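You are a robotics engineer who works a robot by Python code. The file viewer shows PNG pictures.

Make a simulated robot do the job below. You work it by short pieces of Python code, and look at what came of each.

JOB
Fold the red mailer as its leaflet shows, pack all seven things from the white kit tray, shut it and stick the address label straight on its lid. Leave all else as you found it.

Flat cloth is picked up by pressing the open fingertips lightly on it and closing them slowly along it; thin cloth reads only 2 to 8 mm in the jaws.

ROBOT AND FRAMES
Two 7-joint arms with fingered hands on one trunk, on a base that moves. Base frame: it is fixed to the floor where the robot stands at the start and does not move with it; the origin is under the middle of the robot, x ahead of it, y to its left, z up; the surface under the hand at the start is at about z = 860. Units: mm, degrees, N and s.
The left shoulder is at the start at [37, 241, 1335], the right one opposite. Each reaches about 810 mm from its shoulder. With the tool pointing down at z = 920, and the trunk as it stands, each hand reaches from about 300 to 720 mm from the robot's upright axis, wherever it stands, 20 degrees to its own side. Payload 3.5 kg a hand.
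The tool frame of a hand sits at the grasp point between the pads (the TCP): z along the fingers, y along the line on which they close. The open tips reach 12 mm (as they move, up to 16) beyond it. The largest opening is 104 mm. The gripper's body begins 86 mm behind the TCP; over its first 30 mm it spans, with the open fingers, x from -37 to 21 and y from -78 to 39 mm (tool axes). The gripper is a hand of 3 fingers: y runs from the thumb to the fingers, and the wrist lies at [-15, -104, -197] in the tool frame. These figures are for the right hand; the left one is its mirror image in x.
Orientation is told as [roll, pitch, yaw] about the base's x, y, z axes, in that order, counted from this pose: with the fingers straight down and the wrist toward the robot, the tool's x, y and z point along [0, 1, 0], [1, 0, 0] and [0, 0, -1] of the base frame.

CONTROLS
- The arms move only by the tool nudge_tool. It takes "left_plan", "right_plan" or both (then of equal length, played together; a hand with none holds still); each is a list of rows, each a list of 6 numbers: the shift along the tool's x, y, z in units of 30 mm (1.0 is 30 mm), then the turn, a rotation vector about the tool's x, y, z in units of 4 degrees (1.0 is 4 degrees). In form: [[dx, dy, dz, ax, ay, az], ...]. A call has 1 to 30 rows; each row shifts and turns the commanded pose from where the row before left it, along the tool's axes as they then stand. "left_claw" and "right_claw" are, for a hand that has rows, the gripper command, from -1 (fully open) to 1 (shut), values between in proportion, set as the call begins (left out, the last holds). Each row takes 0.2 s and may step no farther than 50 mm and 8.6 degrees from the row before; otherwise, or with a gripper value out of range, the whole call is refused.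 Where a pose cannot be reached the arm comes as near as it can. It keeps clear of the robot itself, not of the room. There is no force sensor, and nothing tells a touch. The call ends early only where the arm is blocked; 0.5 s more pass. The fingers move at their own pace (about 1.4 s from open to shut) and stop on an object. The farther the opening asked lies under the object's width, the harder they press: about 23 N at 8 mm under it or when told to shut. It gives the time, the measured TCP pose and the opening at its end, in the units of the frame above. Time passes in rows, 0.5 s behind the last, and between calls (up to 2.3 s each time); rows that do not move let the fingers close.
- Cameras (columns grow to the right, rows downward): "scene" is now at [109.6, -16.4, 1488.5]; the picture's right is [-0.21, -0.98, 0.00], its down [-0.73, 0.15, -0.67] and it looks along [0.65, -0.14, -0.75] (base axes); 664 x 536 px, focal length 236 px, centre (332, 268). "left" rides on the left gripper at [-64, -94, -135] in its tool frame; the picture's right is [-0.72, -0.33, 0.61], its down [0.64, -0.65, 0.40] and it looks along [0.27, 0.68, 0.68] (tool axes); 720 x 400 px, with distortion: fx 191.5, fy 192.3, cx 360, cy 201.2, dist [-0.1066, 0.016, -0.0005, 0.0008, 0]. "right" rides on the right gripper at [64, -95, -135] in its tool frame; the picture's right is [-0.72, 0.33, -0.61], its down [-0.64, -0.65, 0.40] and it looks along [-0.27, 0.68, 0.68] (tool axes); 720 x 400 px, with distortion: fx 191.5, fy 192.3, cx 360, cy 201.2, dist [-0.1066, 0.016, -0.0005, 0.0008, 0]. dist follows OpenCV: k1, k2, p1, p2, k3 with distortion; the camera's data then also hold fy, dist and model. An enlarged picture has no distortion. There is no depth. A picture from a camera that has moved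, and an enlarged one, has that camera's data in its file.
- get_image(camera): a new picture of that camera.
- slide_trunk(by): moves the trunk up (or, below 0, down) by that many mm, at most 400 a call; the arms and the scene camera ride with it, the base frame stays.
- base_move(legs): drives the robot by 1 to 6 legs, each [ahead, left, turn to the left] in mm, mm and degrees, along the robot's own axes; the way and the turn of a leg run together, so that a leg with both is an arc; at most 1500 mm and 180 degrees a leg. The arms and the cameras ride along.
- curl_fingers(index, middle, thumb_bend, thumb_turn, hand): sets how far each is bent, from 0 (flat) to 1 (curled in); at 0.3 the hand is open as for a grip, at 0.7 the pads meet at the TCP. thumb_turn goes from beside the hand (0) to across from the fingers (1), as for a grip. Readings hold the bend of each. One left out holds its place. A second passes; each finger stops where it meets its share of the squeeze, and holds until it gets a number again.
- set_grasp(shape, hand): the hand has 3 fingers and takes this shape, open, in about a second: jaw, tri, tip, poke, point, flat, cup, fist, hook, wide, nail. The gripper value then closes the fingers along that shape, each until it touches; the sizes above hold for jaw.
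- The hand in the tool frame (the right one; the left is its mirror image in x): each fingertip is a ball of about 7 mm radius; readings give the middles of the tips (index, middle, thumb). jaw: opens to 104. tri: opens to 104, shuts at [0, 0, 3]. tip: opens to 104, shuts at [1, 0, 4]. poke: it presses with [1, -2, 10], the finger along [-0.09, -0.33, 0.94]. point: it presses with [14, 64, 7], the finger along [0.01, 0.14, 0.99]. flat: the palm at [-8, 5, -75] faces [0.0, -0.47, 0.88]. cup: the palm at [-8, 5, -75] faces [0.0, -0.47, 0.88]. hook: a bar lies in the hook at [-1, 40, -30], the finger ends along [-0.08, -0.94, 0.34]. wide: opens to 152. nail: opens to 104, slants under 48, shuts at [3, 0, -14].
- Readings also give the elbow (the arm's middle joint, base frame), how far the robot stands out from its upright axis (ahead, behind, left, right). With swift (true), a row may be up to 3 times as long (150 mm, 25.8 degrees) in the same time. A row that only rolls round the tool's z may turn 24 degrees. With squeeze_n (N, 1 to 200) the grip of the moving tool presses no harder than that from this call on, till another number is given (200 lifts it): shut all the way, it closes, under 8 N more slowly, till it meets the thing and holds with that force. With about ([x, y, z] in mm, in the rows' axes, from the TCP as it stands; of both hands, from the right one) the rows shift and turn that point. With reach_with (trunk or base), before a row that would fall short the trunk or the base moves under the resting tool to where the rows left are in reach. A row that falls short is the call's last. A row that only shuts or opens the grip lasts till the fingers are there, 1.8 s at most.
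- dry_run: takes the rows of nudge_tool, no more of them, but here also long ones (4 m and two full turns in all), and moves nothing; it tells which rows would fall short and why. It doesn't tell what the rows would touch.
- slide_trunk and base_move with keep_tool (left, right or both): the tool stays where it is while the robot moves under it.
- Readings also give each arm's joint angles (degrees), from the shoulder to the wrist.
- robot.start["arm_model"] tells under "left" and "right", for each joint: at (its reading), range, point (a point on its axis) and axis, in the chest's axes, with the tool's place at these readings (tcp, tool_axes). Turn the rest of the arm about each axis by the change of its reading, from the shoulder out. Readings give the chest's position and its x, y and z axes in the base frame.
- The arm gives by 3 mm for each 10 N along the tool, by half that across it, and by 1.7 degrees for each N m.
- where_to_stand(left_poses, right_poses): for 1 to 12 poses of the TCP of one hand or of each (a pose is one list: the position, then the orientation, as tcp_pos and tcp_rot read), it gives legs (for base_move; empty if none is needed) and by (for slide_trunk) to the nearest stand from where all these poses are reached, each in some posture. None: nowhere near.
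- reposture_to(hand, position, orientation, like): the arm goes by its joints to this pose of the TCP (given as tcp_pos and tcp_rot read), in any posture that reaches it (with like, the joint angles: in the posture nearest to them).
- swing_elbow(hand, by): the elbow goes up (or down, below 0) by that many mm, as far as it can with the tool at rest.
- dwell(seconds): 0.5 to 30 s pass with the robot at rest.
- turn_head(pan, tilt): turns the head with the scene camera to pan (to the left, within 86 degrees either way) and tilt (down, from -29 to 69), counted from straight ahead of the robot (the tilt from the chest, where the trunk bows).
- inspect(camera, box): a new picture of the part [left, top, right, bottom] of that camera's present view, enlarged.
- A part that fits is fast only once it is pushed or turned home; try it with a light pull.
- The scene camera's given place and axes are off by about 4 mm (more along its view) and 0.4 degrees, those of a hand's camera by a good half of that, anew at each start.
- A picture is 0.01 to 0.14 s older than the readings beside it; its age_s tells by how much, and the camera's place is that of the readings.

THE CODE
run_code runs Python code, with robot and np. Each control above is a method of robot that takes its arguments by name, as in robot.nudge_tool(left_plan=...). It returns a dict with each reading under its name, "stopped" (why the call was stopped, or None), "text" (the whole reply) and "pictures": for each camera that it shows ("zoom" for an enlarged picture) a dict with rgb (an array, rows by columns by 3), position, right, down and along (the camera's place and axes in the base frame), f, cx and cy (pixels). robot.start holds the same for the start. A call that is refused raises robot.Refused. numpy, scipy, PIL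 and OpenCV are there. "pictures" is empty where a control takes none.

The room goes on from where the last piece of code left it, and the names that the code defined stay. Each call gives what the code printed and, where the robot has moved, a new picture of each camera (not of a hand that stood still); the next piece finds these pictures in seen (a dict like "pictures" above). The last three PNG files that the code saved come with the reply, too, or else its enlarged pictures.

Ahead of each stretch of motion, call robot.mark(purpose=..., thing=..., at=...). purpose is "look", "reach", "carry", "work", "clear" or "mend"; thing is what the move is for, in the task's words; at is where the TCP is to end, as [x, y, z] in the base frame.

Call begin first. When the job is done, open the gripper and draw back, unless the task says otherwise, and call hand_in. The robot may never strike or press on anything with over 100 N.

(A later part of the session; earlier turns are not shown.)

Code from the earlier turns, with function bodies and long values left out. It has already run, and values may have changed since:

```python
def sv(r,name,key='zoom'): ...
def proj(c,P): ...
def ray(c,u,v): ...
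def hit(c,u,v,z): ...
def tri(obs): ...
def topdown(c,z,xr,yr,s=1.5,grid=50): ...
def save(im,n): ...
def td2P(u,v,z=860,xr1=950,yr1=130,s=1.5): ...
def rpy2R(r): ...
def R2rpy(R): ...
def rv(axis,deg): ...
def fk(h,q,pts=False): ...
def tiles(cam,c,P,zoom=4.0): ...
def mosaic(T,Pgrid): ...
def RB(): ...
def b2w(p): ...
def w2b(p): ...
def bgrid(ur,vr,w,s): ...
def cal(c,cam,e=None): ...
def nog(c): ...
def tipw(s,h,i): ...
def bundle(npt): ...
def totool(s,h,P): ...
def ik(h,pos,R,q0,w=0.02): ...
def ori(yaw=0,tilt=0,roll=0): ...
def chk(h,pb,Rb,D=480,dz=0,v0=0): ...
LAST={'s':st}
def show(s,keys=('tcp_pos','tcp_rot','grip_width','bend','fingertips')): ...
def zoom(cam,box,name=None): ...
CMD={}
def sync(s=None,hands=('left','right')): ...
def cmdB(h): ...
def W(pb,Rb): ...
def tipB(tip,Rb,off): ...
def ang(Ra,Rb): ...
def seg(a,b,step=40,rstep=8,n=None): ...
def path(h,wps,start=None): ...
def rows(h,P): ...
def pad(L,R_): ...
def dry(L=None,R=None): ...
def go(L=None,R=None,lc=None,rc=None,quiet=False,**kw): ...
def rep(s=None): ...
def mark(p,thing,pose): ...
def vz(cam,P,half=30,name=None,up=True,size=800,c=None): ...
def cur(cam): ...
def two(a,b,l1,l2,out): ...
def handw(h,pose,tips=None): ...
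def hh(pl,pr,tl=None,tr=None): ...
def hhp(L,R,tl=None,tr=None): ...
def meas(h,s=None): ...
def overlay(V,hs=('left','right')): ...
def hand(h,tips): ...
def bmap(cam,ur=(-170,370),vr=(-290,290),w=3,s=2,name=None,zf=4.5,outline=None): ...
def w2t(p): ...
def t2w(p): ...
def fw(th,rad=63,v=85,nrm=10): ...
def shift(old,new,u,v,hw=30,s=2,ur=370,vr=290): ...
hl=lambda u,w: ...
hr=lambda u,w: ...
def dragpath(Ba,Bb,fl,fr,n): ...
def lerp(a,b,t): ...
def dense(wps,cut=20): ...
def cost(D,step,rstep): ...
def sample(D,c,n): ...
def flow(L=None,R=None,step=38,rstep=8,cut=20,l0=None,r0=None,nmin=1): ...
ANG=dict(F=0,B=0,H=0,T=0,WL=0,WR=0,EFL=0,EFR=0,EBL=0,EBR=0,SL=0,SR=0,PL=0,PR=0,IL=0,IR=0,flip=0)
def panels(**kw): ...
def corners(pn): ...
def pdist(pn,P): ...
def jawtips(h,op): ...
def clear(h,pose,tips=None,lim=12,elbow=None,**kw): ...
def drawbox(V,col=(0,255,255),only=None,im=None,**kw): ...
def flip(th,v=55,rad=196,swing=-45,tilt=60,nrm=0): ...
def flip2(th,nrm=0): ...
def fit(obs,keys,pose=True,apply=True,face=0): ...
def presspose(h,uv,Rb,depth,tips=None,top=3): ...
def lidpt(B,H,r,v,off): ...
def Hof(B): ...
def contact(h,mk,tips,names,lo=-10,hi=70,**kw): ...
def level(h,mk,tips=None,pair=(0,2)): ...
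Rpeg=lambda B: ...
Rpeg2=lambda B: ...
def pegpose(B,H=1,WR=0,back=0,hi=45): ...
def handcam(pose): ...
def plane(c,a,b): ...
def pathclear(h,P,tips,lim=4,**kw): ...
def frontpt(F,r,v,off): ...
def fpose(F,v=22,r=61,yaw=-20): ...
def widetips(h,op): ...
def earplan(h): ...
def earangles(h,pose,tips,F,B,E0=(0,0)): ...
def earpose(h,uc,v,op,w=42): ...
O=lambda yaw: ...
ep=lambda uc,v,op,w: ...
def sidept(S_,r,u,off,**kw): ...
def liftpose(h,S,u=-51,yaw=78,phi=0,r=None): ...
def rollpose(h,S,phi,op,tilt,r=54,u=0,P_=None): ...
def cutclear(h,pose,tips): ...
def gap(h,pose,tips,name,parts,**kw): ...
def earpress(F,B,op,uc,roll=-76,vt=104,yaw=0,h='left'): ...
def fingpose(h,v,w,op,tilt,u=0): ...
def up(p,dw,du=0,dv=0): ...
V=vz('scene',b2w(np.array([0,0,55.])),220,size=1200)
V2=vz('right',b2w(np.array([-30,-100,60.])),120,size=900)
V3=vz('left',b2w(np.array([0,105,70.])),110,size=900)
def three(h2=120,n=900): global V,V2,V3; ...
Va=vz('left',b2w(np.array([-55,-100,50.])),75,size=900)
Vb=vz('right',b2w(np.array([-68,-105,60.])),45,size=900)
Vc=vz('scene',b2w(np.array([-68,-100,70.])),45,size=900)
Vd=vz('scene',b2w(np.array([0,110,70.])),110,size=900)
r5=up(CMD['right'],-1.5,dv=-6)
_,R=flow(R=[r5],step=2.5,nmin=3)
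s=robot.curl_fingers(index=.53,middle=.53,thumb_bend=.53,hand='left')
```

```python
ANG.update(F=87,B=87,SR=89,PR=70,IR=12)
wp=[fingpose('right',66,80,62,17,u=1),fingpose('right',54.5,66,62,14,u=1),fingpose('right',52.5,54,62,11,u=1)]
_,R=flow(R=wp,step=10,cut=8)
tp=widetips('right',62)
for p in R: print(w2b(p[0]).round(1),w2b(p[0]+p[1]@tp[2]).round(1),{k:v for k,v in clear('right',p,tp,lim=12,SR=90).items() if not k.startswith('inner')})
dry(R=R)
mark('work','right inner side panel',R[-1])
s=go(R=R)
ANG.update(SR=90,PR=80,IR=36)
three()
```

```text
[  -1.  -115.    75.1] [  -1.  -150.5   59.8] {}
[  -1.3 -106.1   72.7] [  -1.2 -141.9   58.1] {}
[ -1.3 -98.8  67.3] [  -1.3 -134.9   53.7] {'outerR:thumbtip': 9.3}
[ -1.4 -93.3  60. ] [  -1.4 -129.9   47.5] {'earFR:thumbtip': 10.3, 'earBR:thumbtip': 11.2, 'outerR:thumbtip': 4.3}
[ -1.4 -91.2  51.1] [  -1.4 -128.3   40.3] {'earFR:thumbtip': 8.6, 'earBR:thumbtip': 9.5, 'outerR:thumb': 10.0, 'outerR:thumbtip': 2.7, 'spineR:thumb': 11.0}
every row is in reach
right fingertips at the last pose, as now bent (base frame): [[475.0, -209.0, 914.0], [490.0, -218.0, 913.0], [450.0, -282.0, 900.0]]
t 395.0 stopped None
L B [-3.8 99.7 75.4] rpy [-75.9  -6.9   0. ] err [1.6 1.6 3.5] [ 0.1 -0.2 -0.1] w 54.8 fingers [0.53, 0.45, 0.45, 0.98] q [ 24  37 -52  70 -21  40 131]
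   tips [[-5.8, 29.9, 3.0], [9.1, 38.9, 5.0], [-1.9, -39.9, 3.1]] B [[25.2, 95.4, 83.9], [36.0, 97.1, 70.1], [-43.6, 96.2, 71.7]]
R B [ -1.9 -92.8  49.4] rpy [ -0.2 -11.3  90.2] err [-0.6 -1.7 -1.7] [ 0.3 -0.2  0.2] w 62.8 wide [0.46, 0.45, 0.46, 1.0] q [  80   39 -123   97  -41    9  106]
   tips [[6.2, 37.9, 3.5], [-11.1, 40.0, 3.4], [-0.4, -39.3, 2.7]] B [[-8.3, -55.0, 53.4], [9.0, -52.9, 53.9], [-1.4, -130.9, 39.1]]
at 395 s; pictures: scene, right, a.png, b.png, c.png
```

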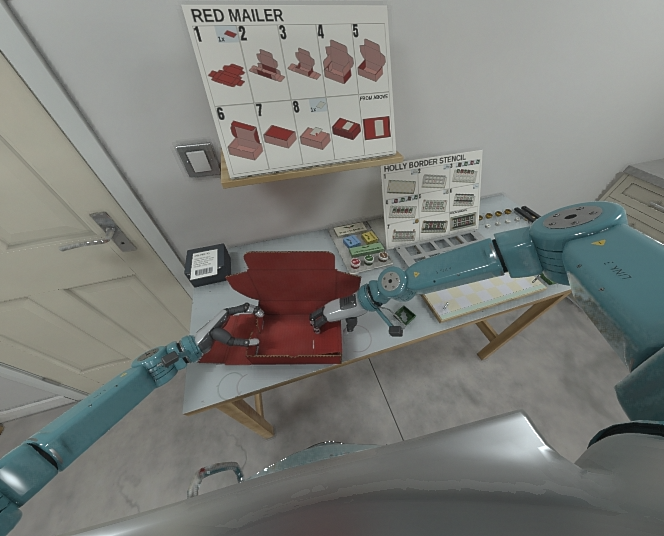

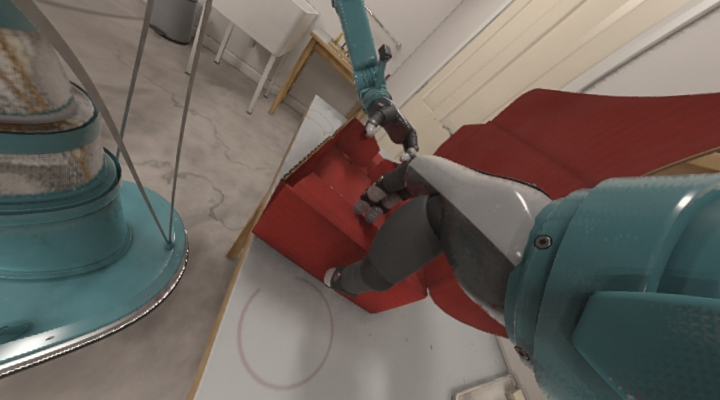

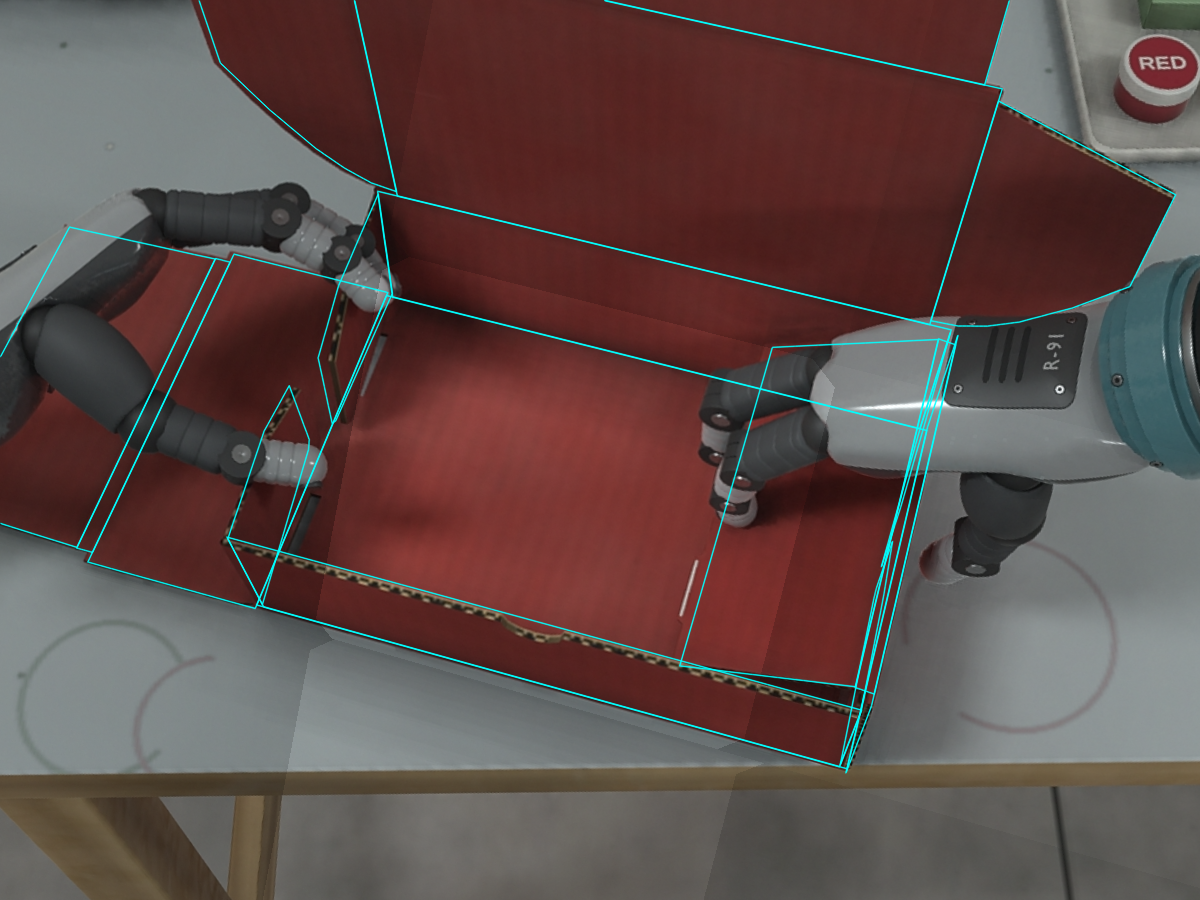

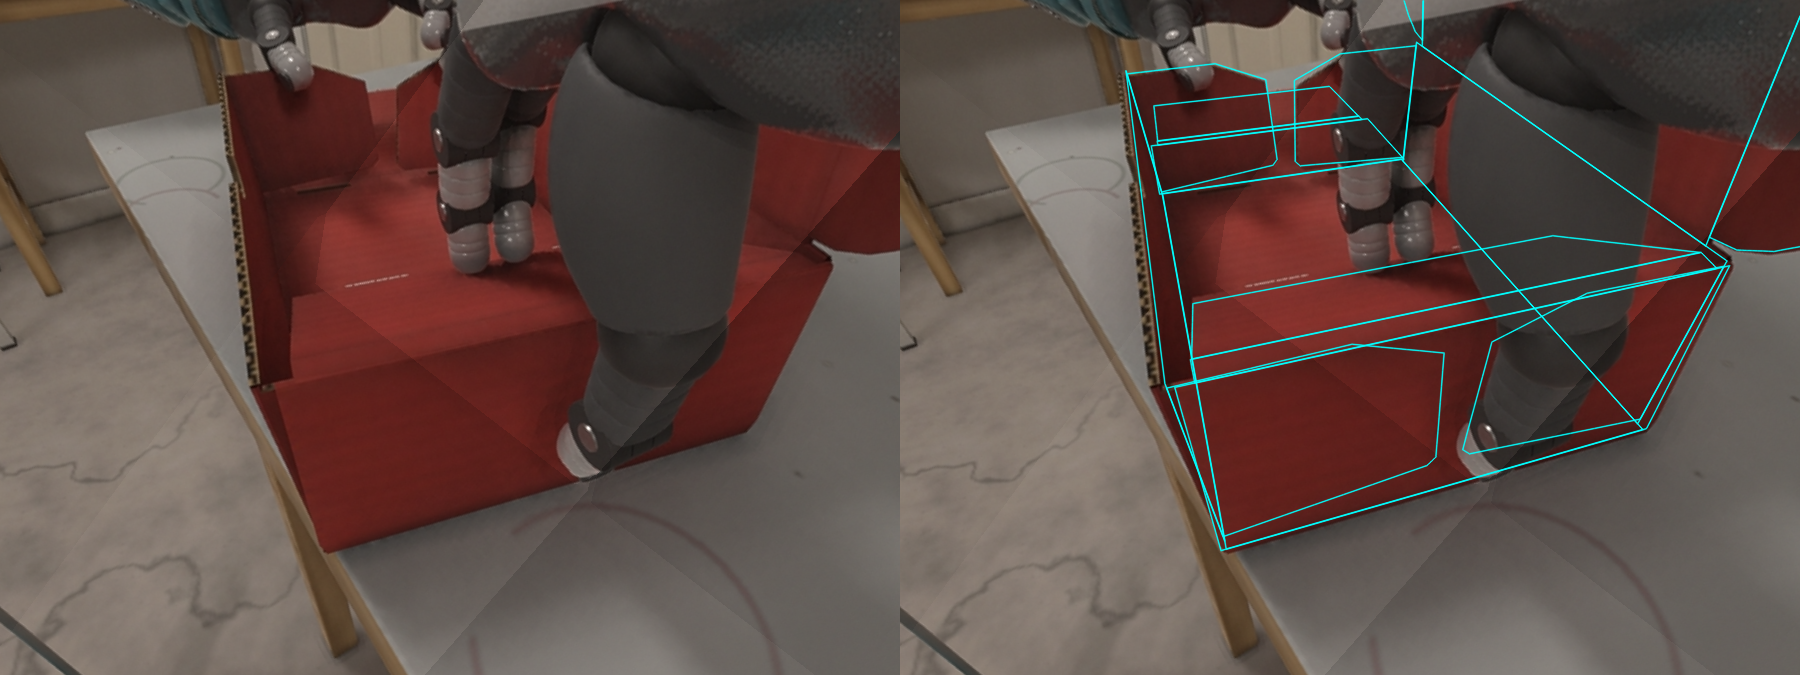

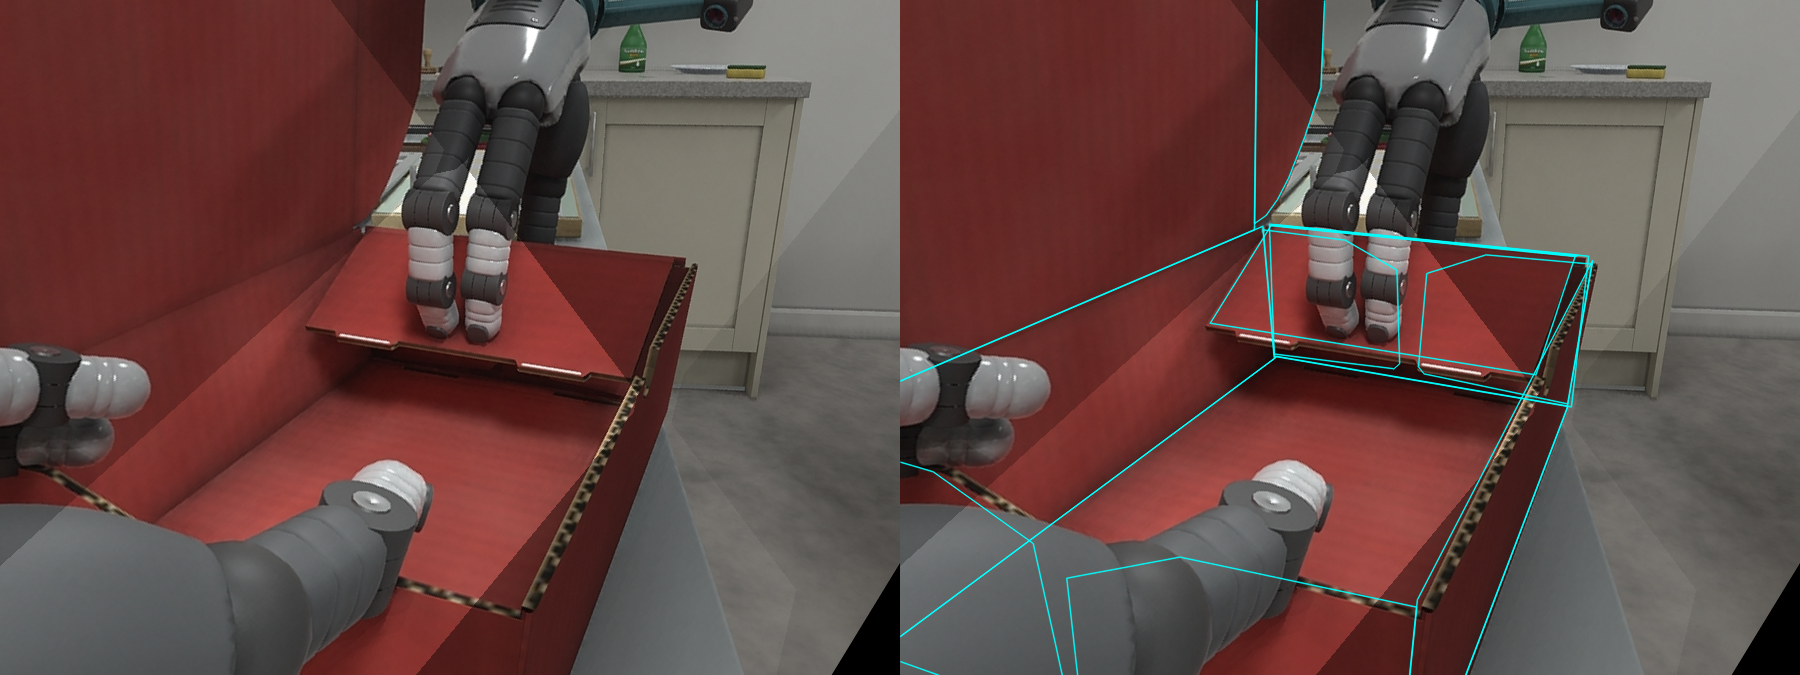

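```python
wp=[W((-1,-100,39),ori(90,4)),W((-1,-111,31),ori(90,0))]
_,R=flow(R=wp,step=4.5,cut=8); print(len(R))
mark('work','right inner side panel, tabs into the floor slots',R[-1])
s=go(R=R+[R[-1]]*2,rc=1)
ANG.update(SR=90,PR=90,IR=85)
def three(h2=120,n=900,P3=(0,-100,35),h3=110):
    global V,V2,V3
    V=vz('scene',b2w(np.array([0,0,55.])),220,size=1200); save(drawbox(V),'a.png')
    V2=vz('right',b2w(np.array([-30,-100,60.])),h2,size=n); save(np.hstack([V2['rgb'],drawbox(V2)]),'b.png')
    V3=vz('left',b2w(np.array(P3,float)),h3,size=n); save(np.hstack([V3['rgb'],drawbox(V3)]),'c.png')
three()
```

```text
7
t 397.3 stopped None
L B [-3.9 99.9 75.3] rpy [-76.   -6.9   0. ] err [1.6 1.8 3.4] [ 0.  -0.2 -0.1] w 54.8 fingers [0.53, 0.45, 0.45, 0.98] q [ 24  37 -52  70 -21  40 131]
   tips [[-5.8, 29.9, 3.0], [9.1, 38.9, 5.0], [-1.9, -39.9, 3.1]] B [[25.2, 95.6, 83.8], [35.9, 97.3, 70.0], [-43.7, 96.4, 71.6]]
R B [  -0.3 -111.8   30.7] rpy [-0.   0.2 90.3] err [ 0.7 -0.8 -0.3] [-0.2 -0.   0.3] w 45.8 wide [0.46, 0.44, 0.61, 1.0] q [  92   28 -141   96  -38    4  115]
   tips [[5.0, 38.9, 3.6], [-11.1, 40.0, 3.4], [-0.5, -21.2, 2.6]] B [[-5.6, -72.9, 27.0], [10.5, -71.7, 27.2], [0.3, -133.0, 28.2]]
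at 398 s; pictures: scene, right, a.png, b.png, c.png
```

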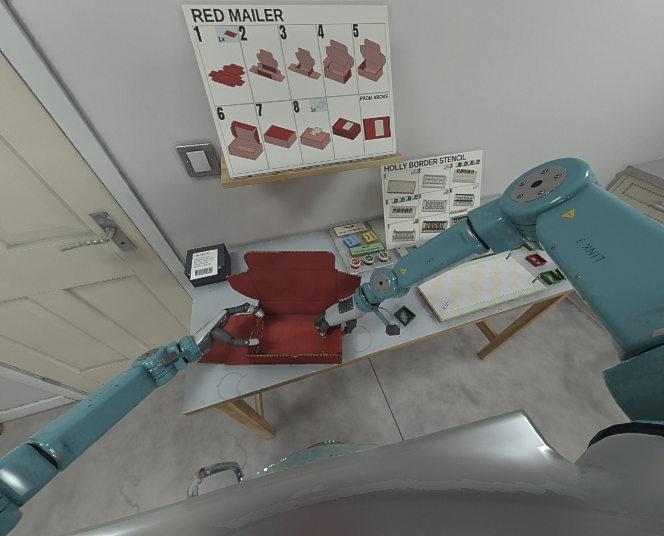

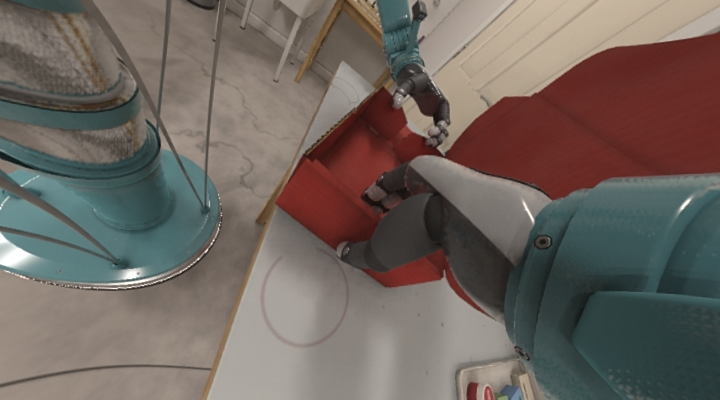

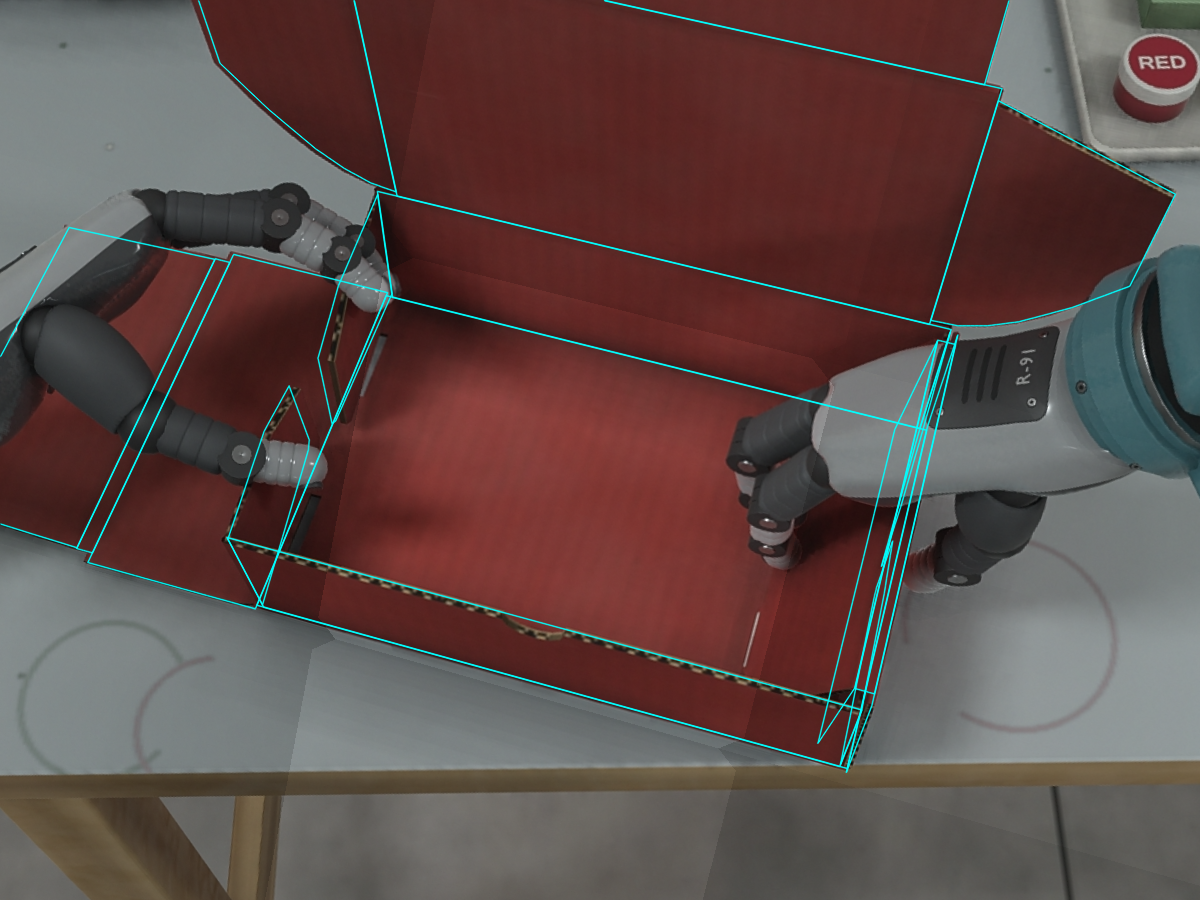

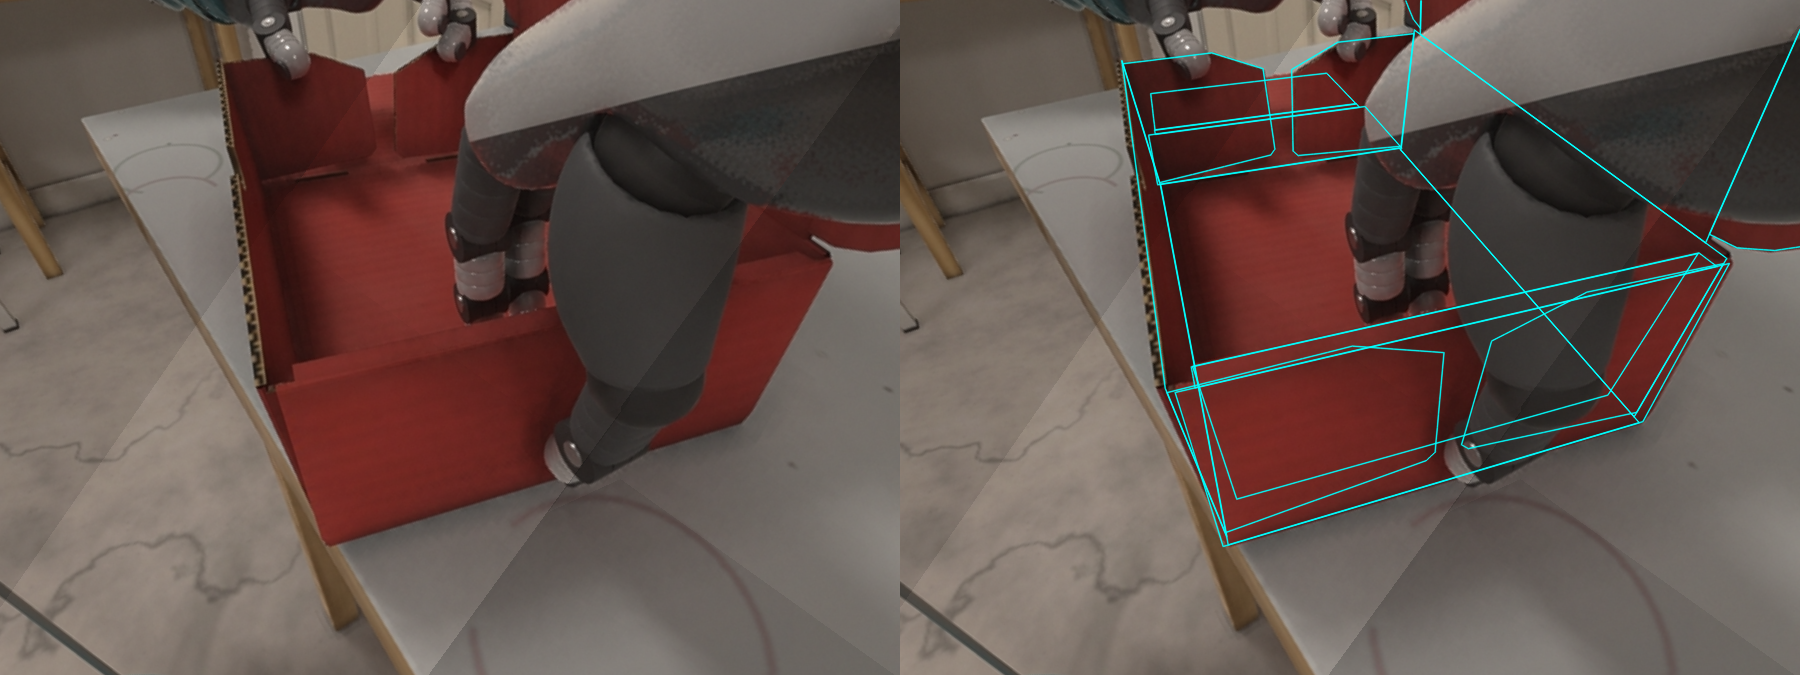

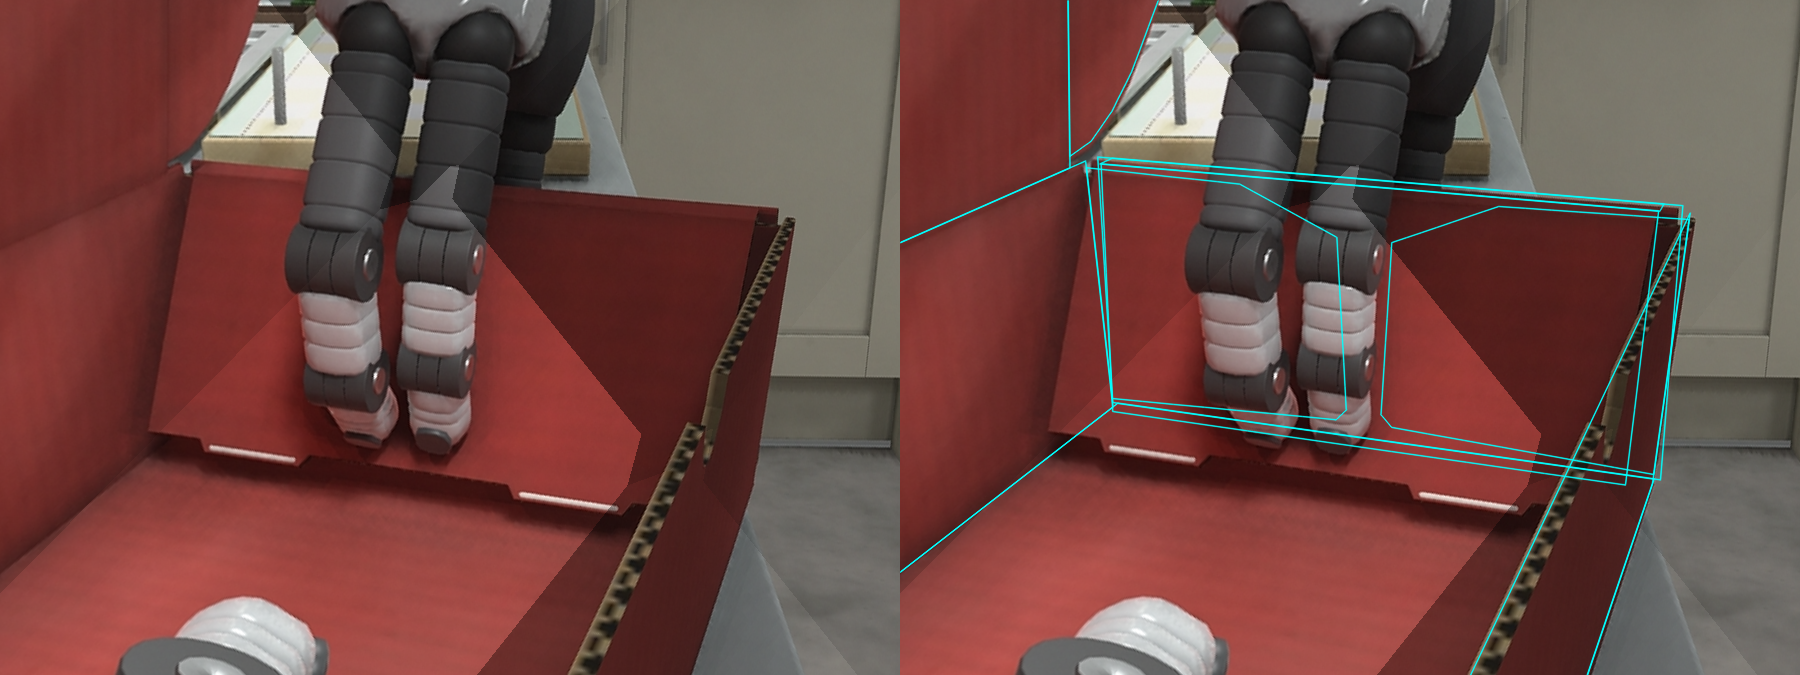

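```python
s=go(R=[CMD['right']],rc=1)
three()
```

```text
t 399.0 stopped None
L B [-3.8 99.5 75.2] rpy [-76.1  -6.8   0. ] err [1.7 1.4 3.3] [-0.1 -0.1 -0.1] w 55.8 fingers [0.53, 0.44, 0.44, 0.98] q [ 24  37 -52  70 -21  40 131]
   tips [[-5.8, 29.9, 3.0], [8.7, 39.7, 4.9], [-1.3, -41.2, 3.3]] B [[25.3, 95.2, 83.6], [36.8, 96.9, 70.3], [-44.7, 96.0, 70.8]]
R B [  -1.3 -114.2   30. ] rpy [ 0.   0.3 90.2] err [-0.3 -3.2 -1. ] [-0.3 -0.   0.2] w 31.6 wide [0.52, 0.52, 0.66, 1.0] q [  92   28 -142   96  -38    4  115]
   tips [[6.0, 31.9, 4.0], [-10.8, 32.8, 3.5], [0.9, -4.0, 0.8]] B [[-7.4, -82.4, 25.8], [9.4, -81.4, 26.3], [-2.1, -118.2, 29.2]]
at 399 s; pictures: scene, right, a.png, b.png, c.png
```

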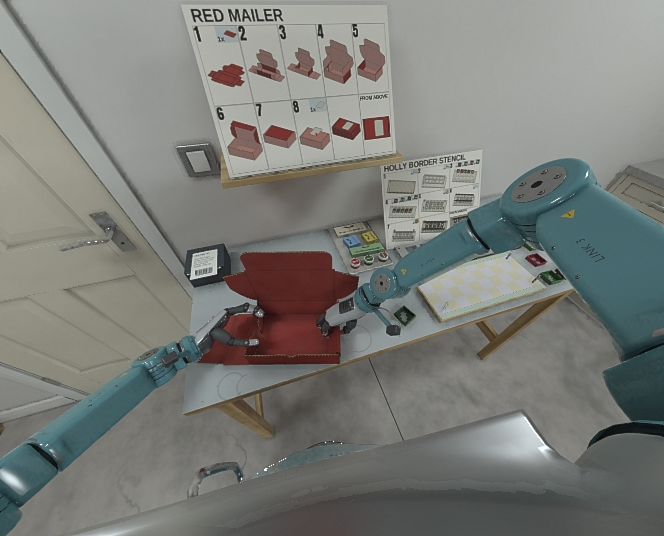

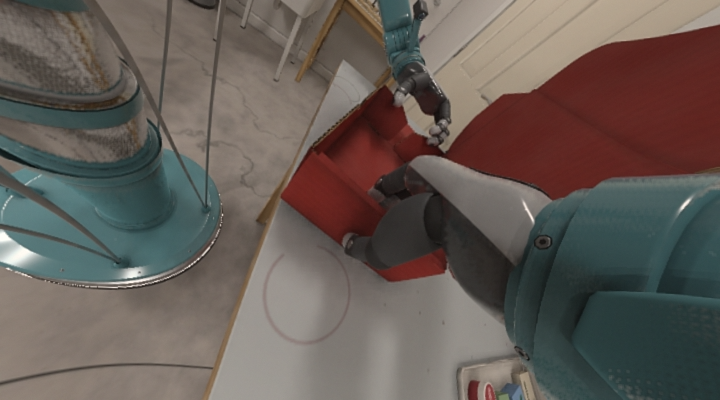

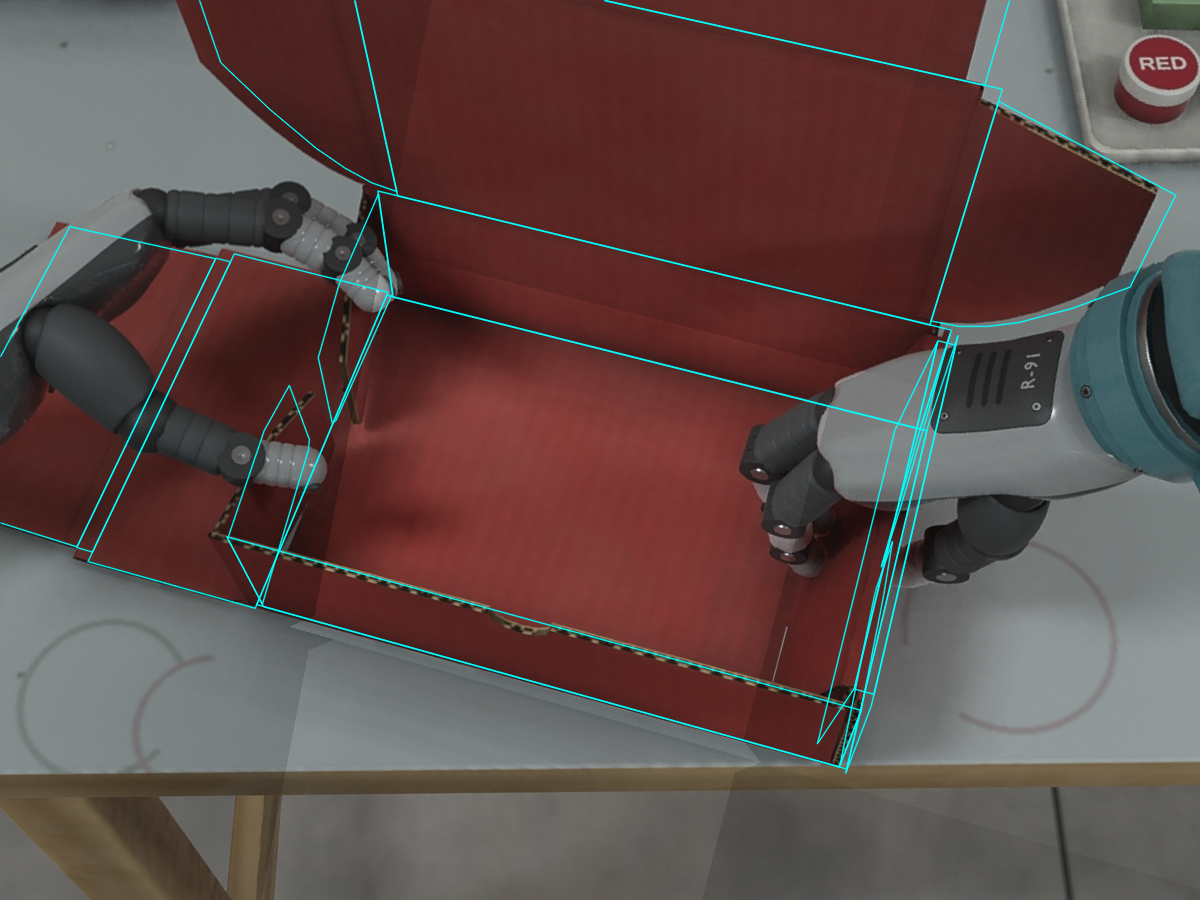

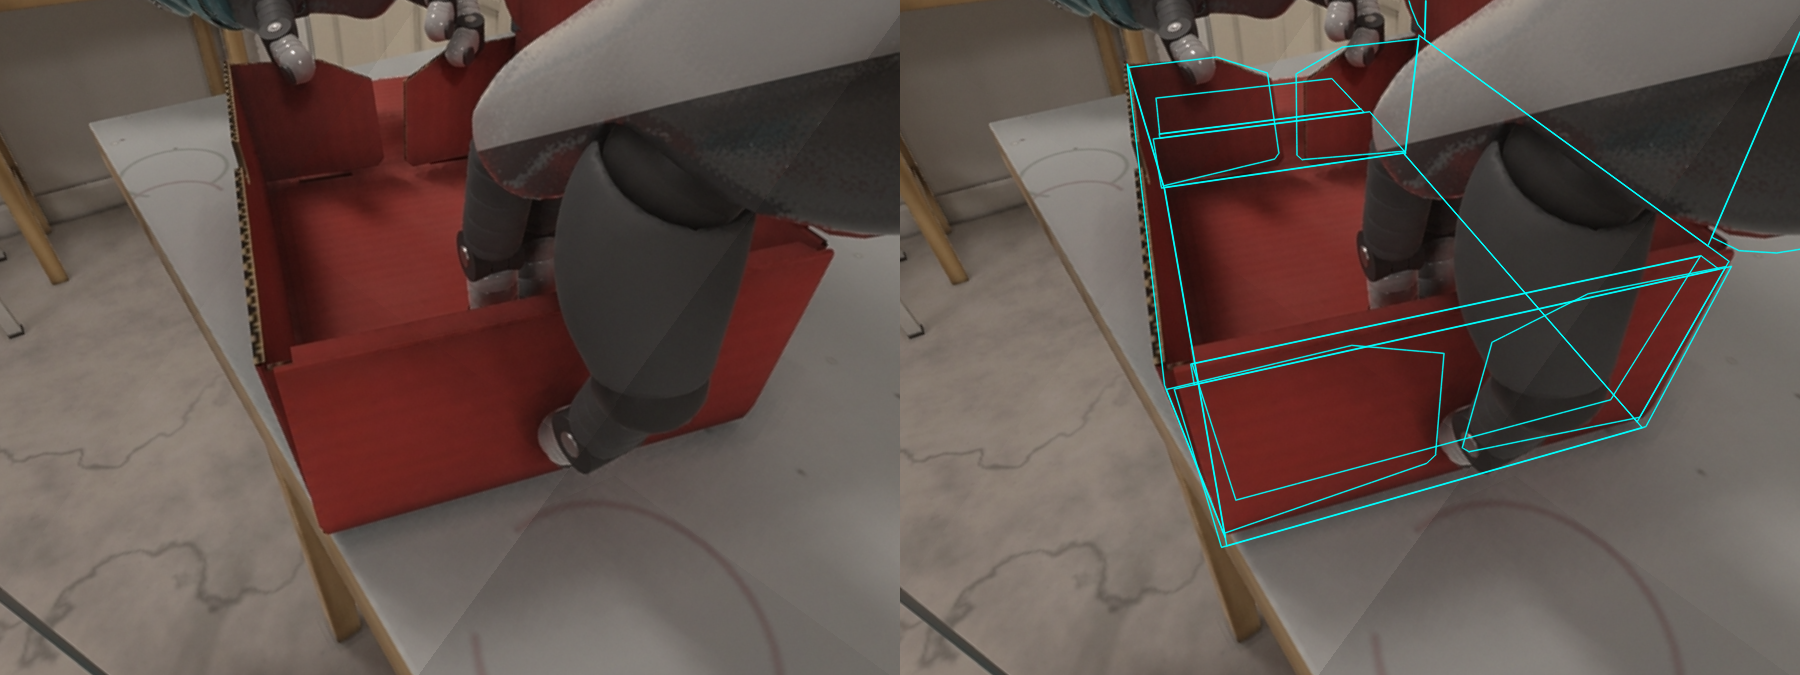

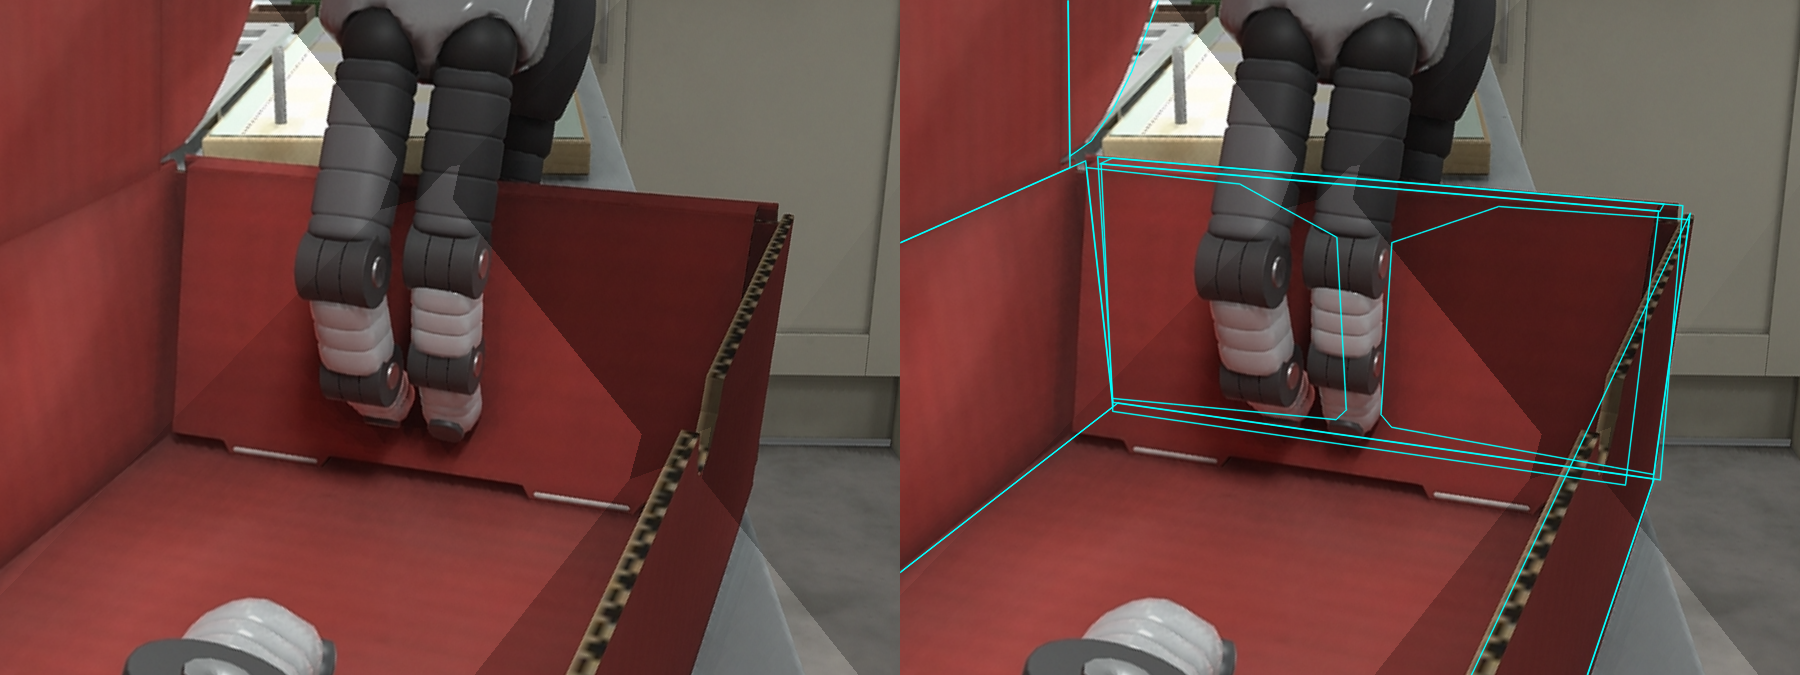

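```python
_,R=flow(R=[up(CMD['right'],0,dv=-4)],step=1.5)
s=go(R=R+[R[-1]]*3)
three(h3=90)
```

```text
t 400.8 stopped None
L B [-3.8 99.6 75.1] rpy [-76.1  -6.8   0. ] err [1.7 1.5 3.2] [-0.1 -0.1 -0.1] w 56.0 fingers [0.53, 0.44, 0.44, 0.98] q [ 24  37 -52  70 -21  40 131]
   tips [[-5.8, 29.9, 3.0], [8.7, 39.7, 4.9], [-1.3, -41.2, 3.3]] B [[25.3, 95.3, 83.5], [36.8, 97.0, 70.2], [-44.8, 96.1, 70.7]]
R B [  -0.8 -118.9   29.2] rpy [-0.1  0.2 90.1] err [ 0.2 -3.9 -1.8] [-0.2 -0.1  0.1] w 22.6 wide [0.57, 0.56, 0.76, 1.0] q [  92   28 -142   96  -38    4  115]
   tips [[5.7, 24.5, 2.2], [-10.5, 26.4, 2.4], [1.1, 0.9, -0.7]] B [[-6.5, -94.4, 26.9], [9.7, -92.5, 26.7], [-1.9, -118.0, 29.9]]
at 401 s; pictures: scene, right, a.png, b.png, c.png
```

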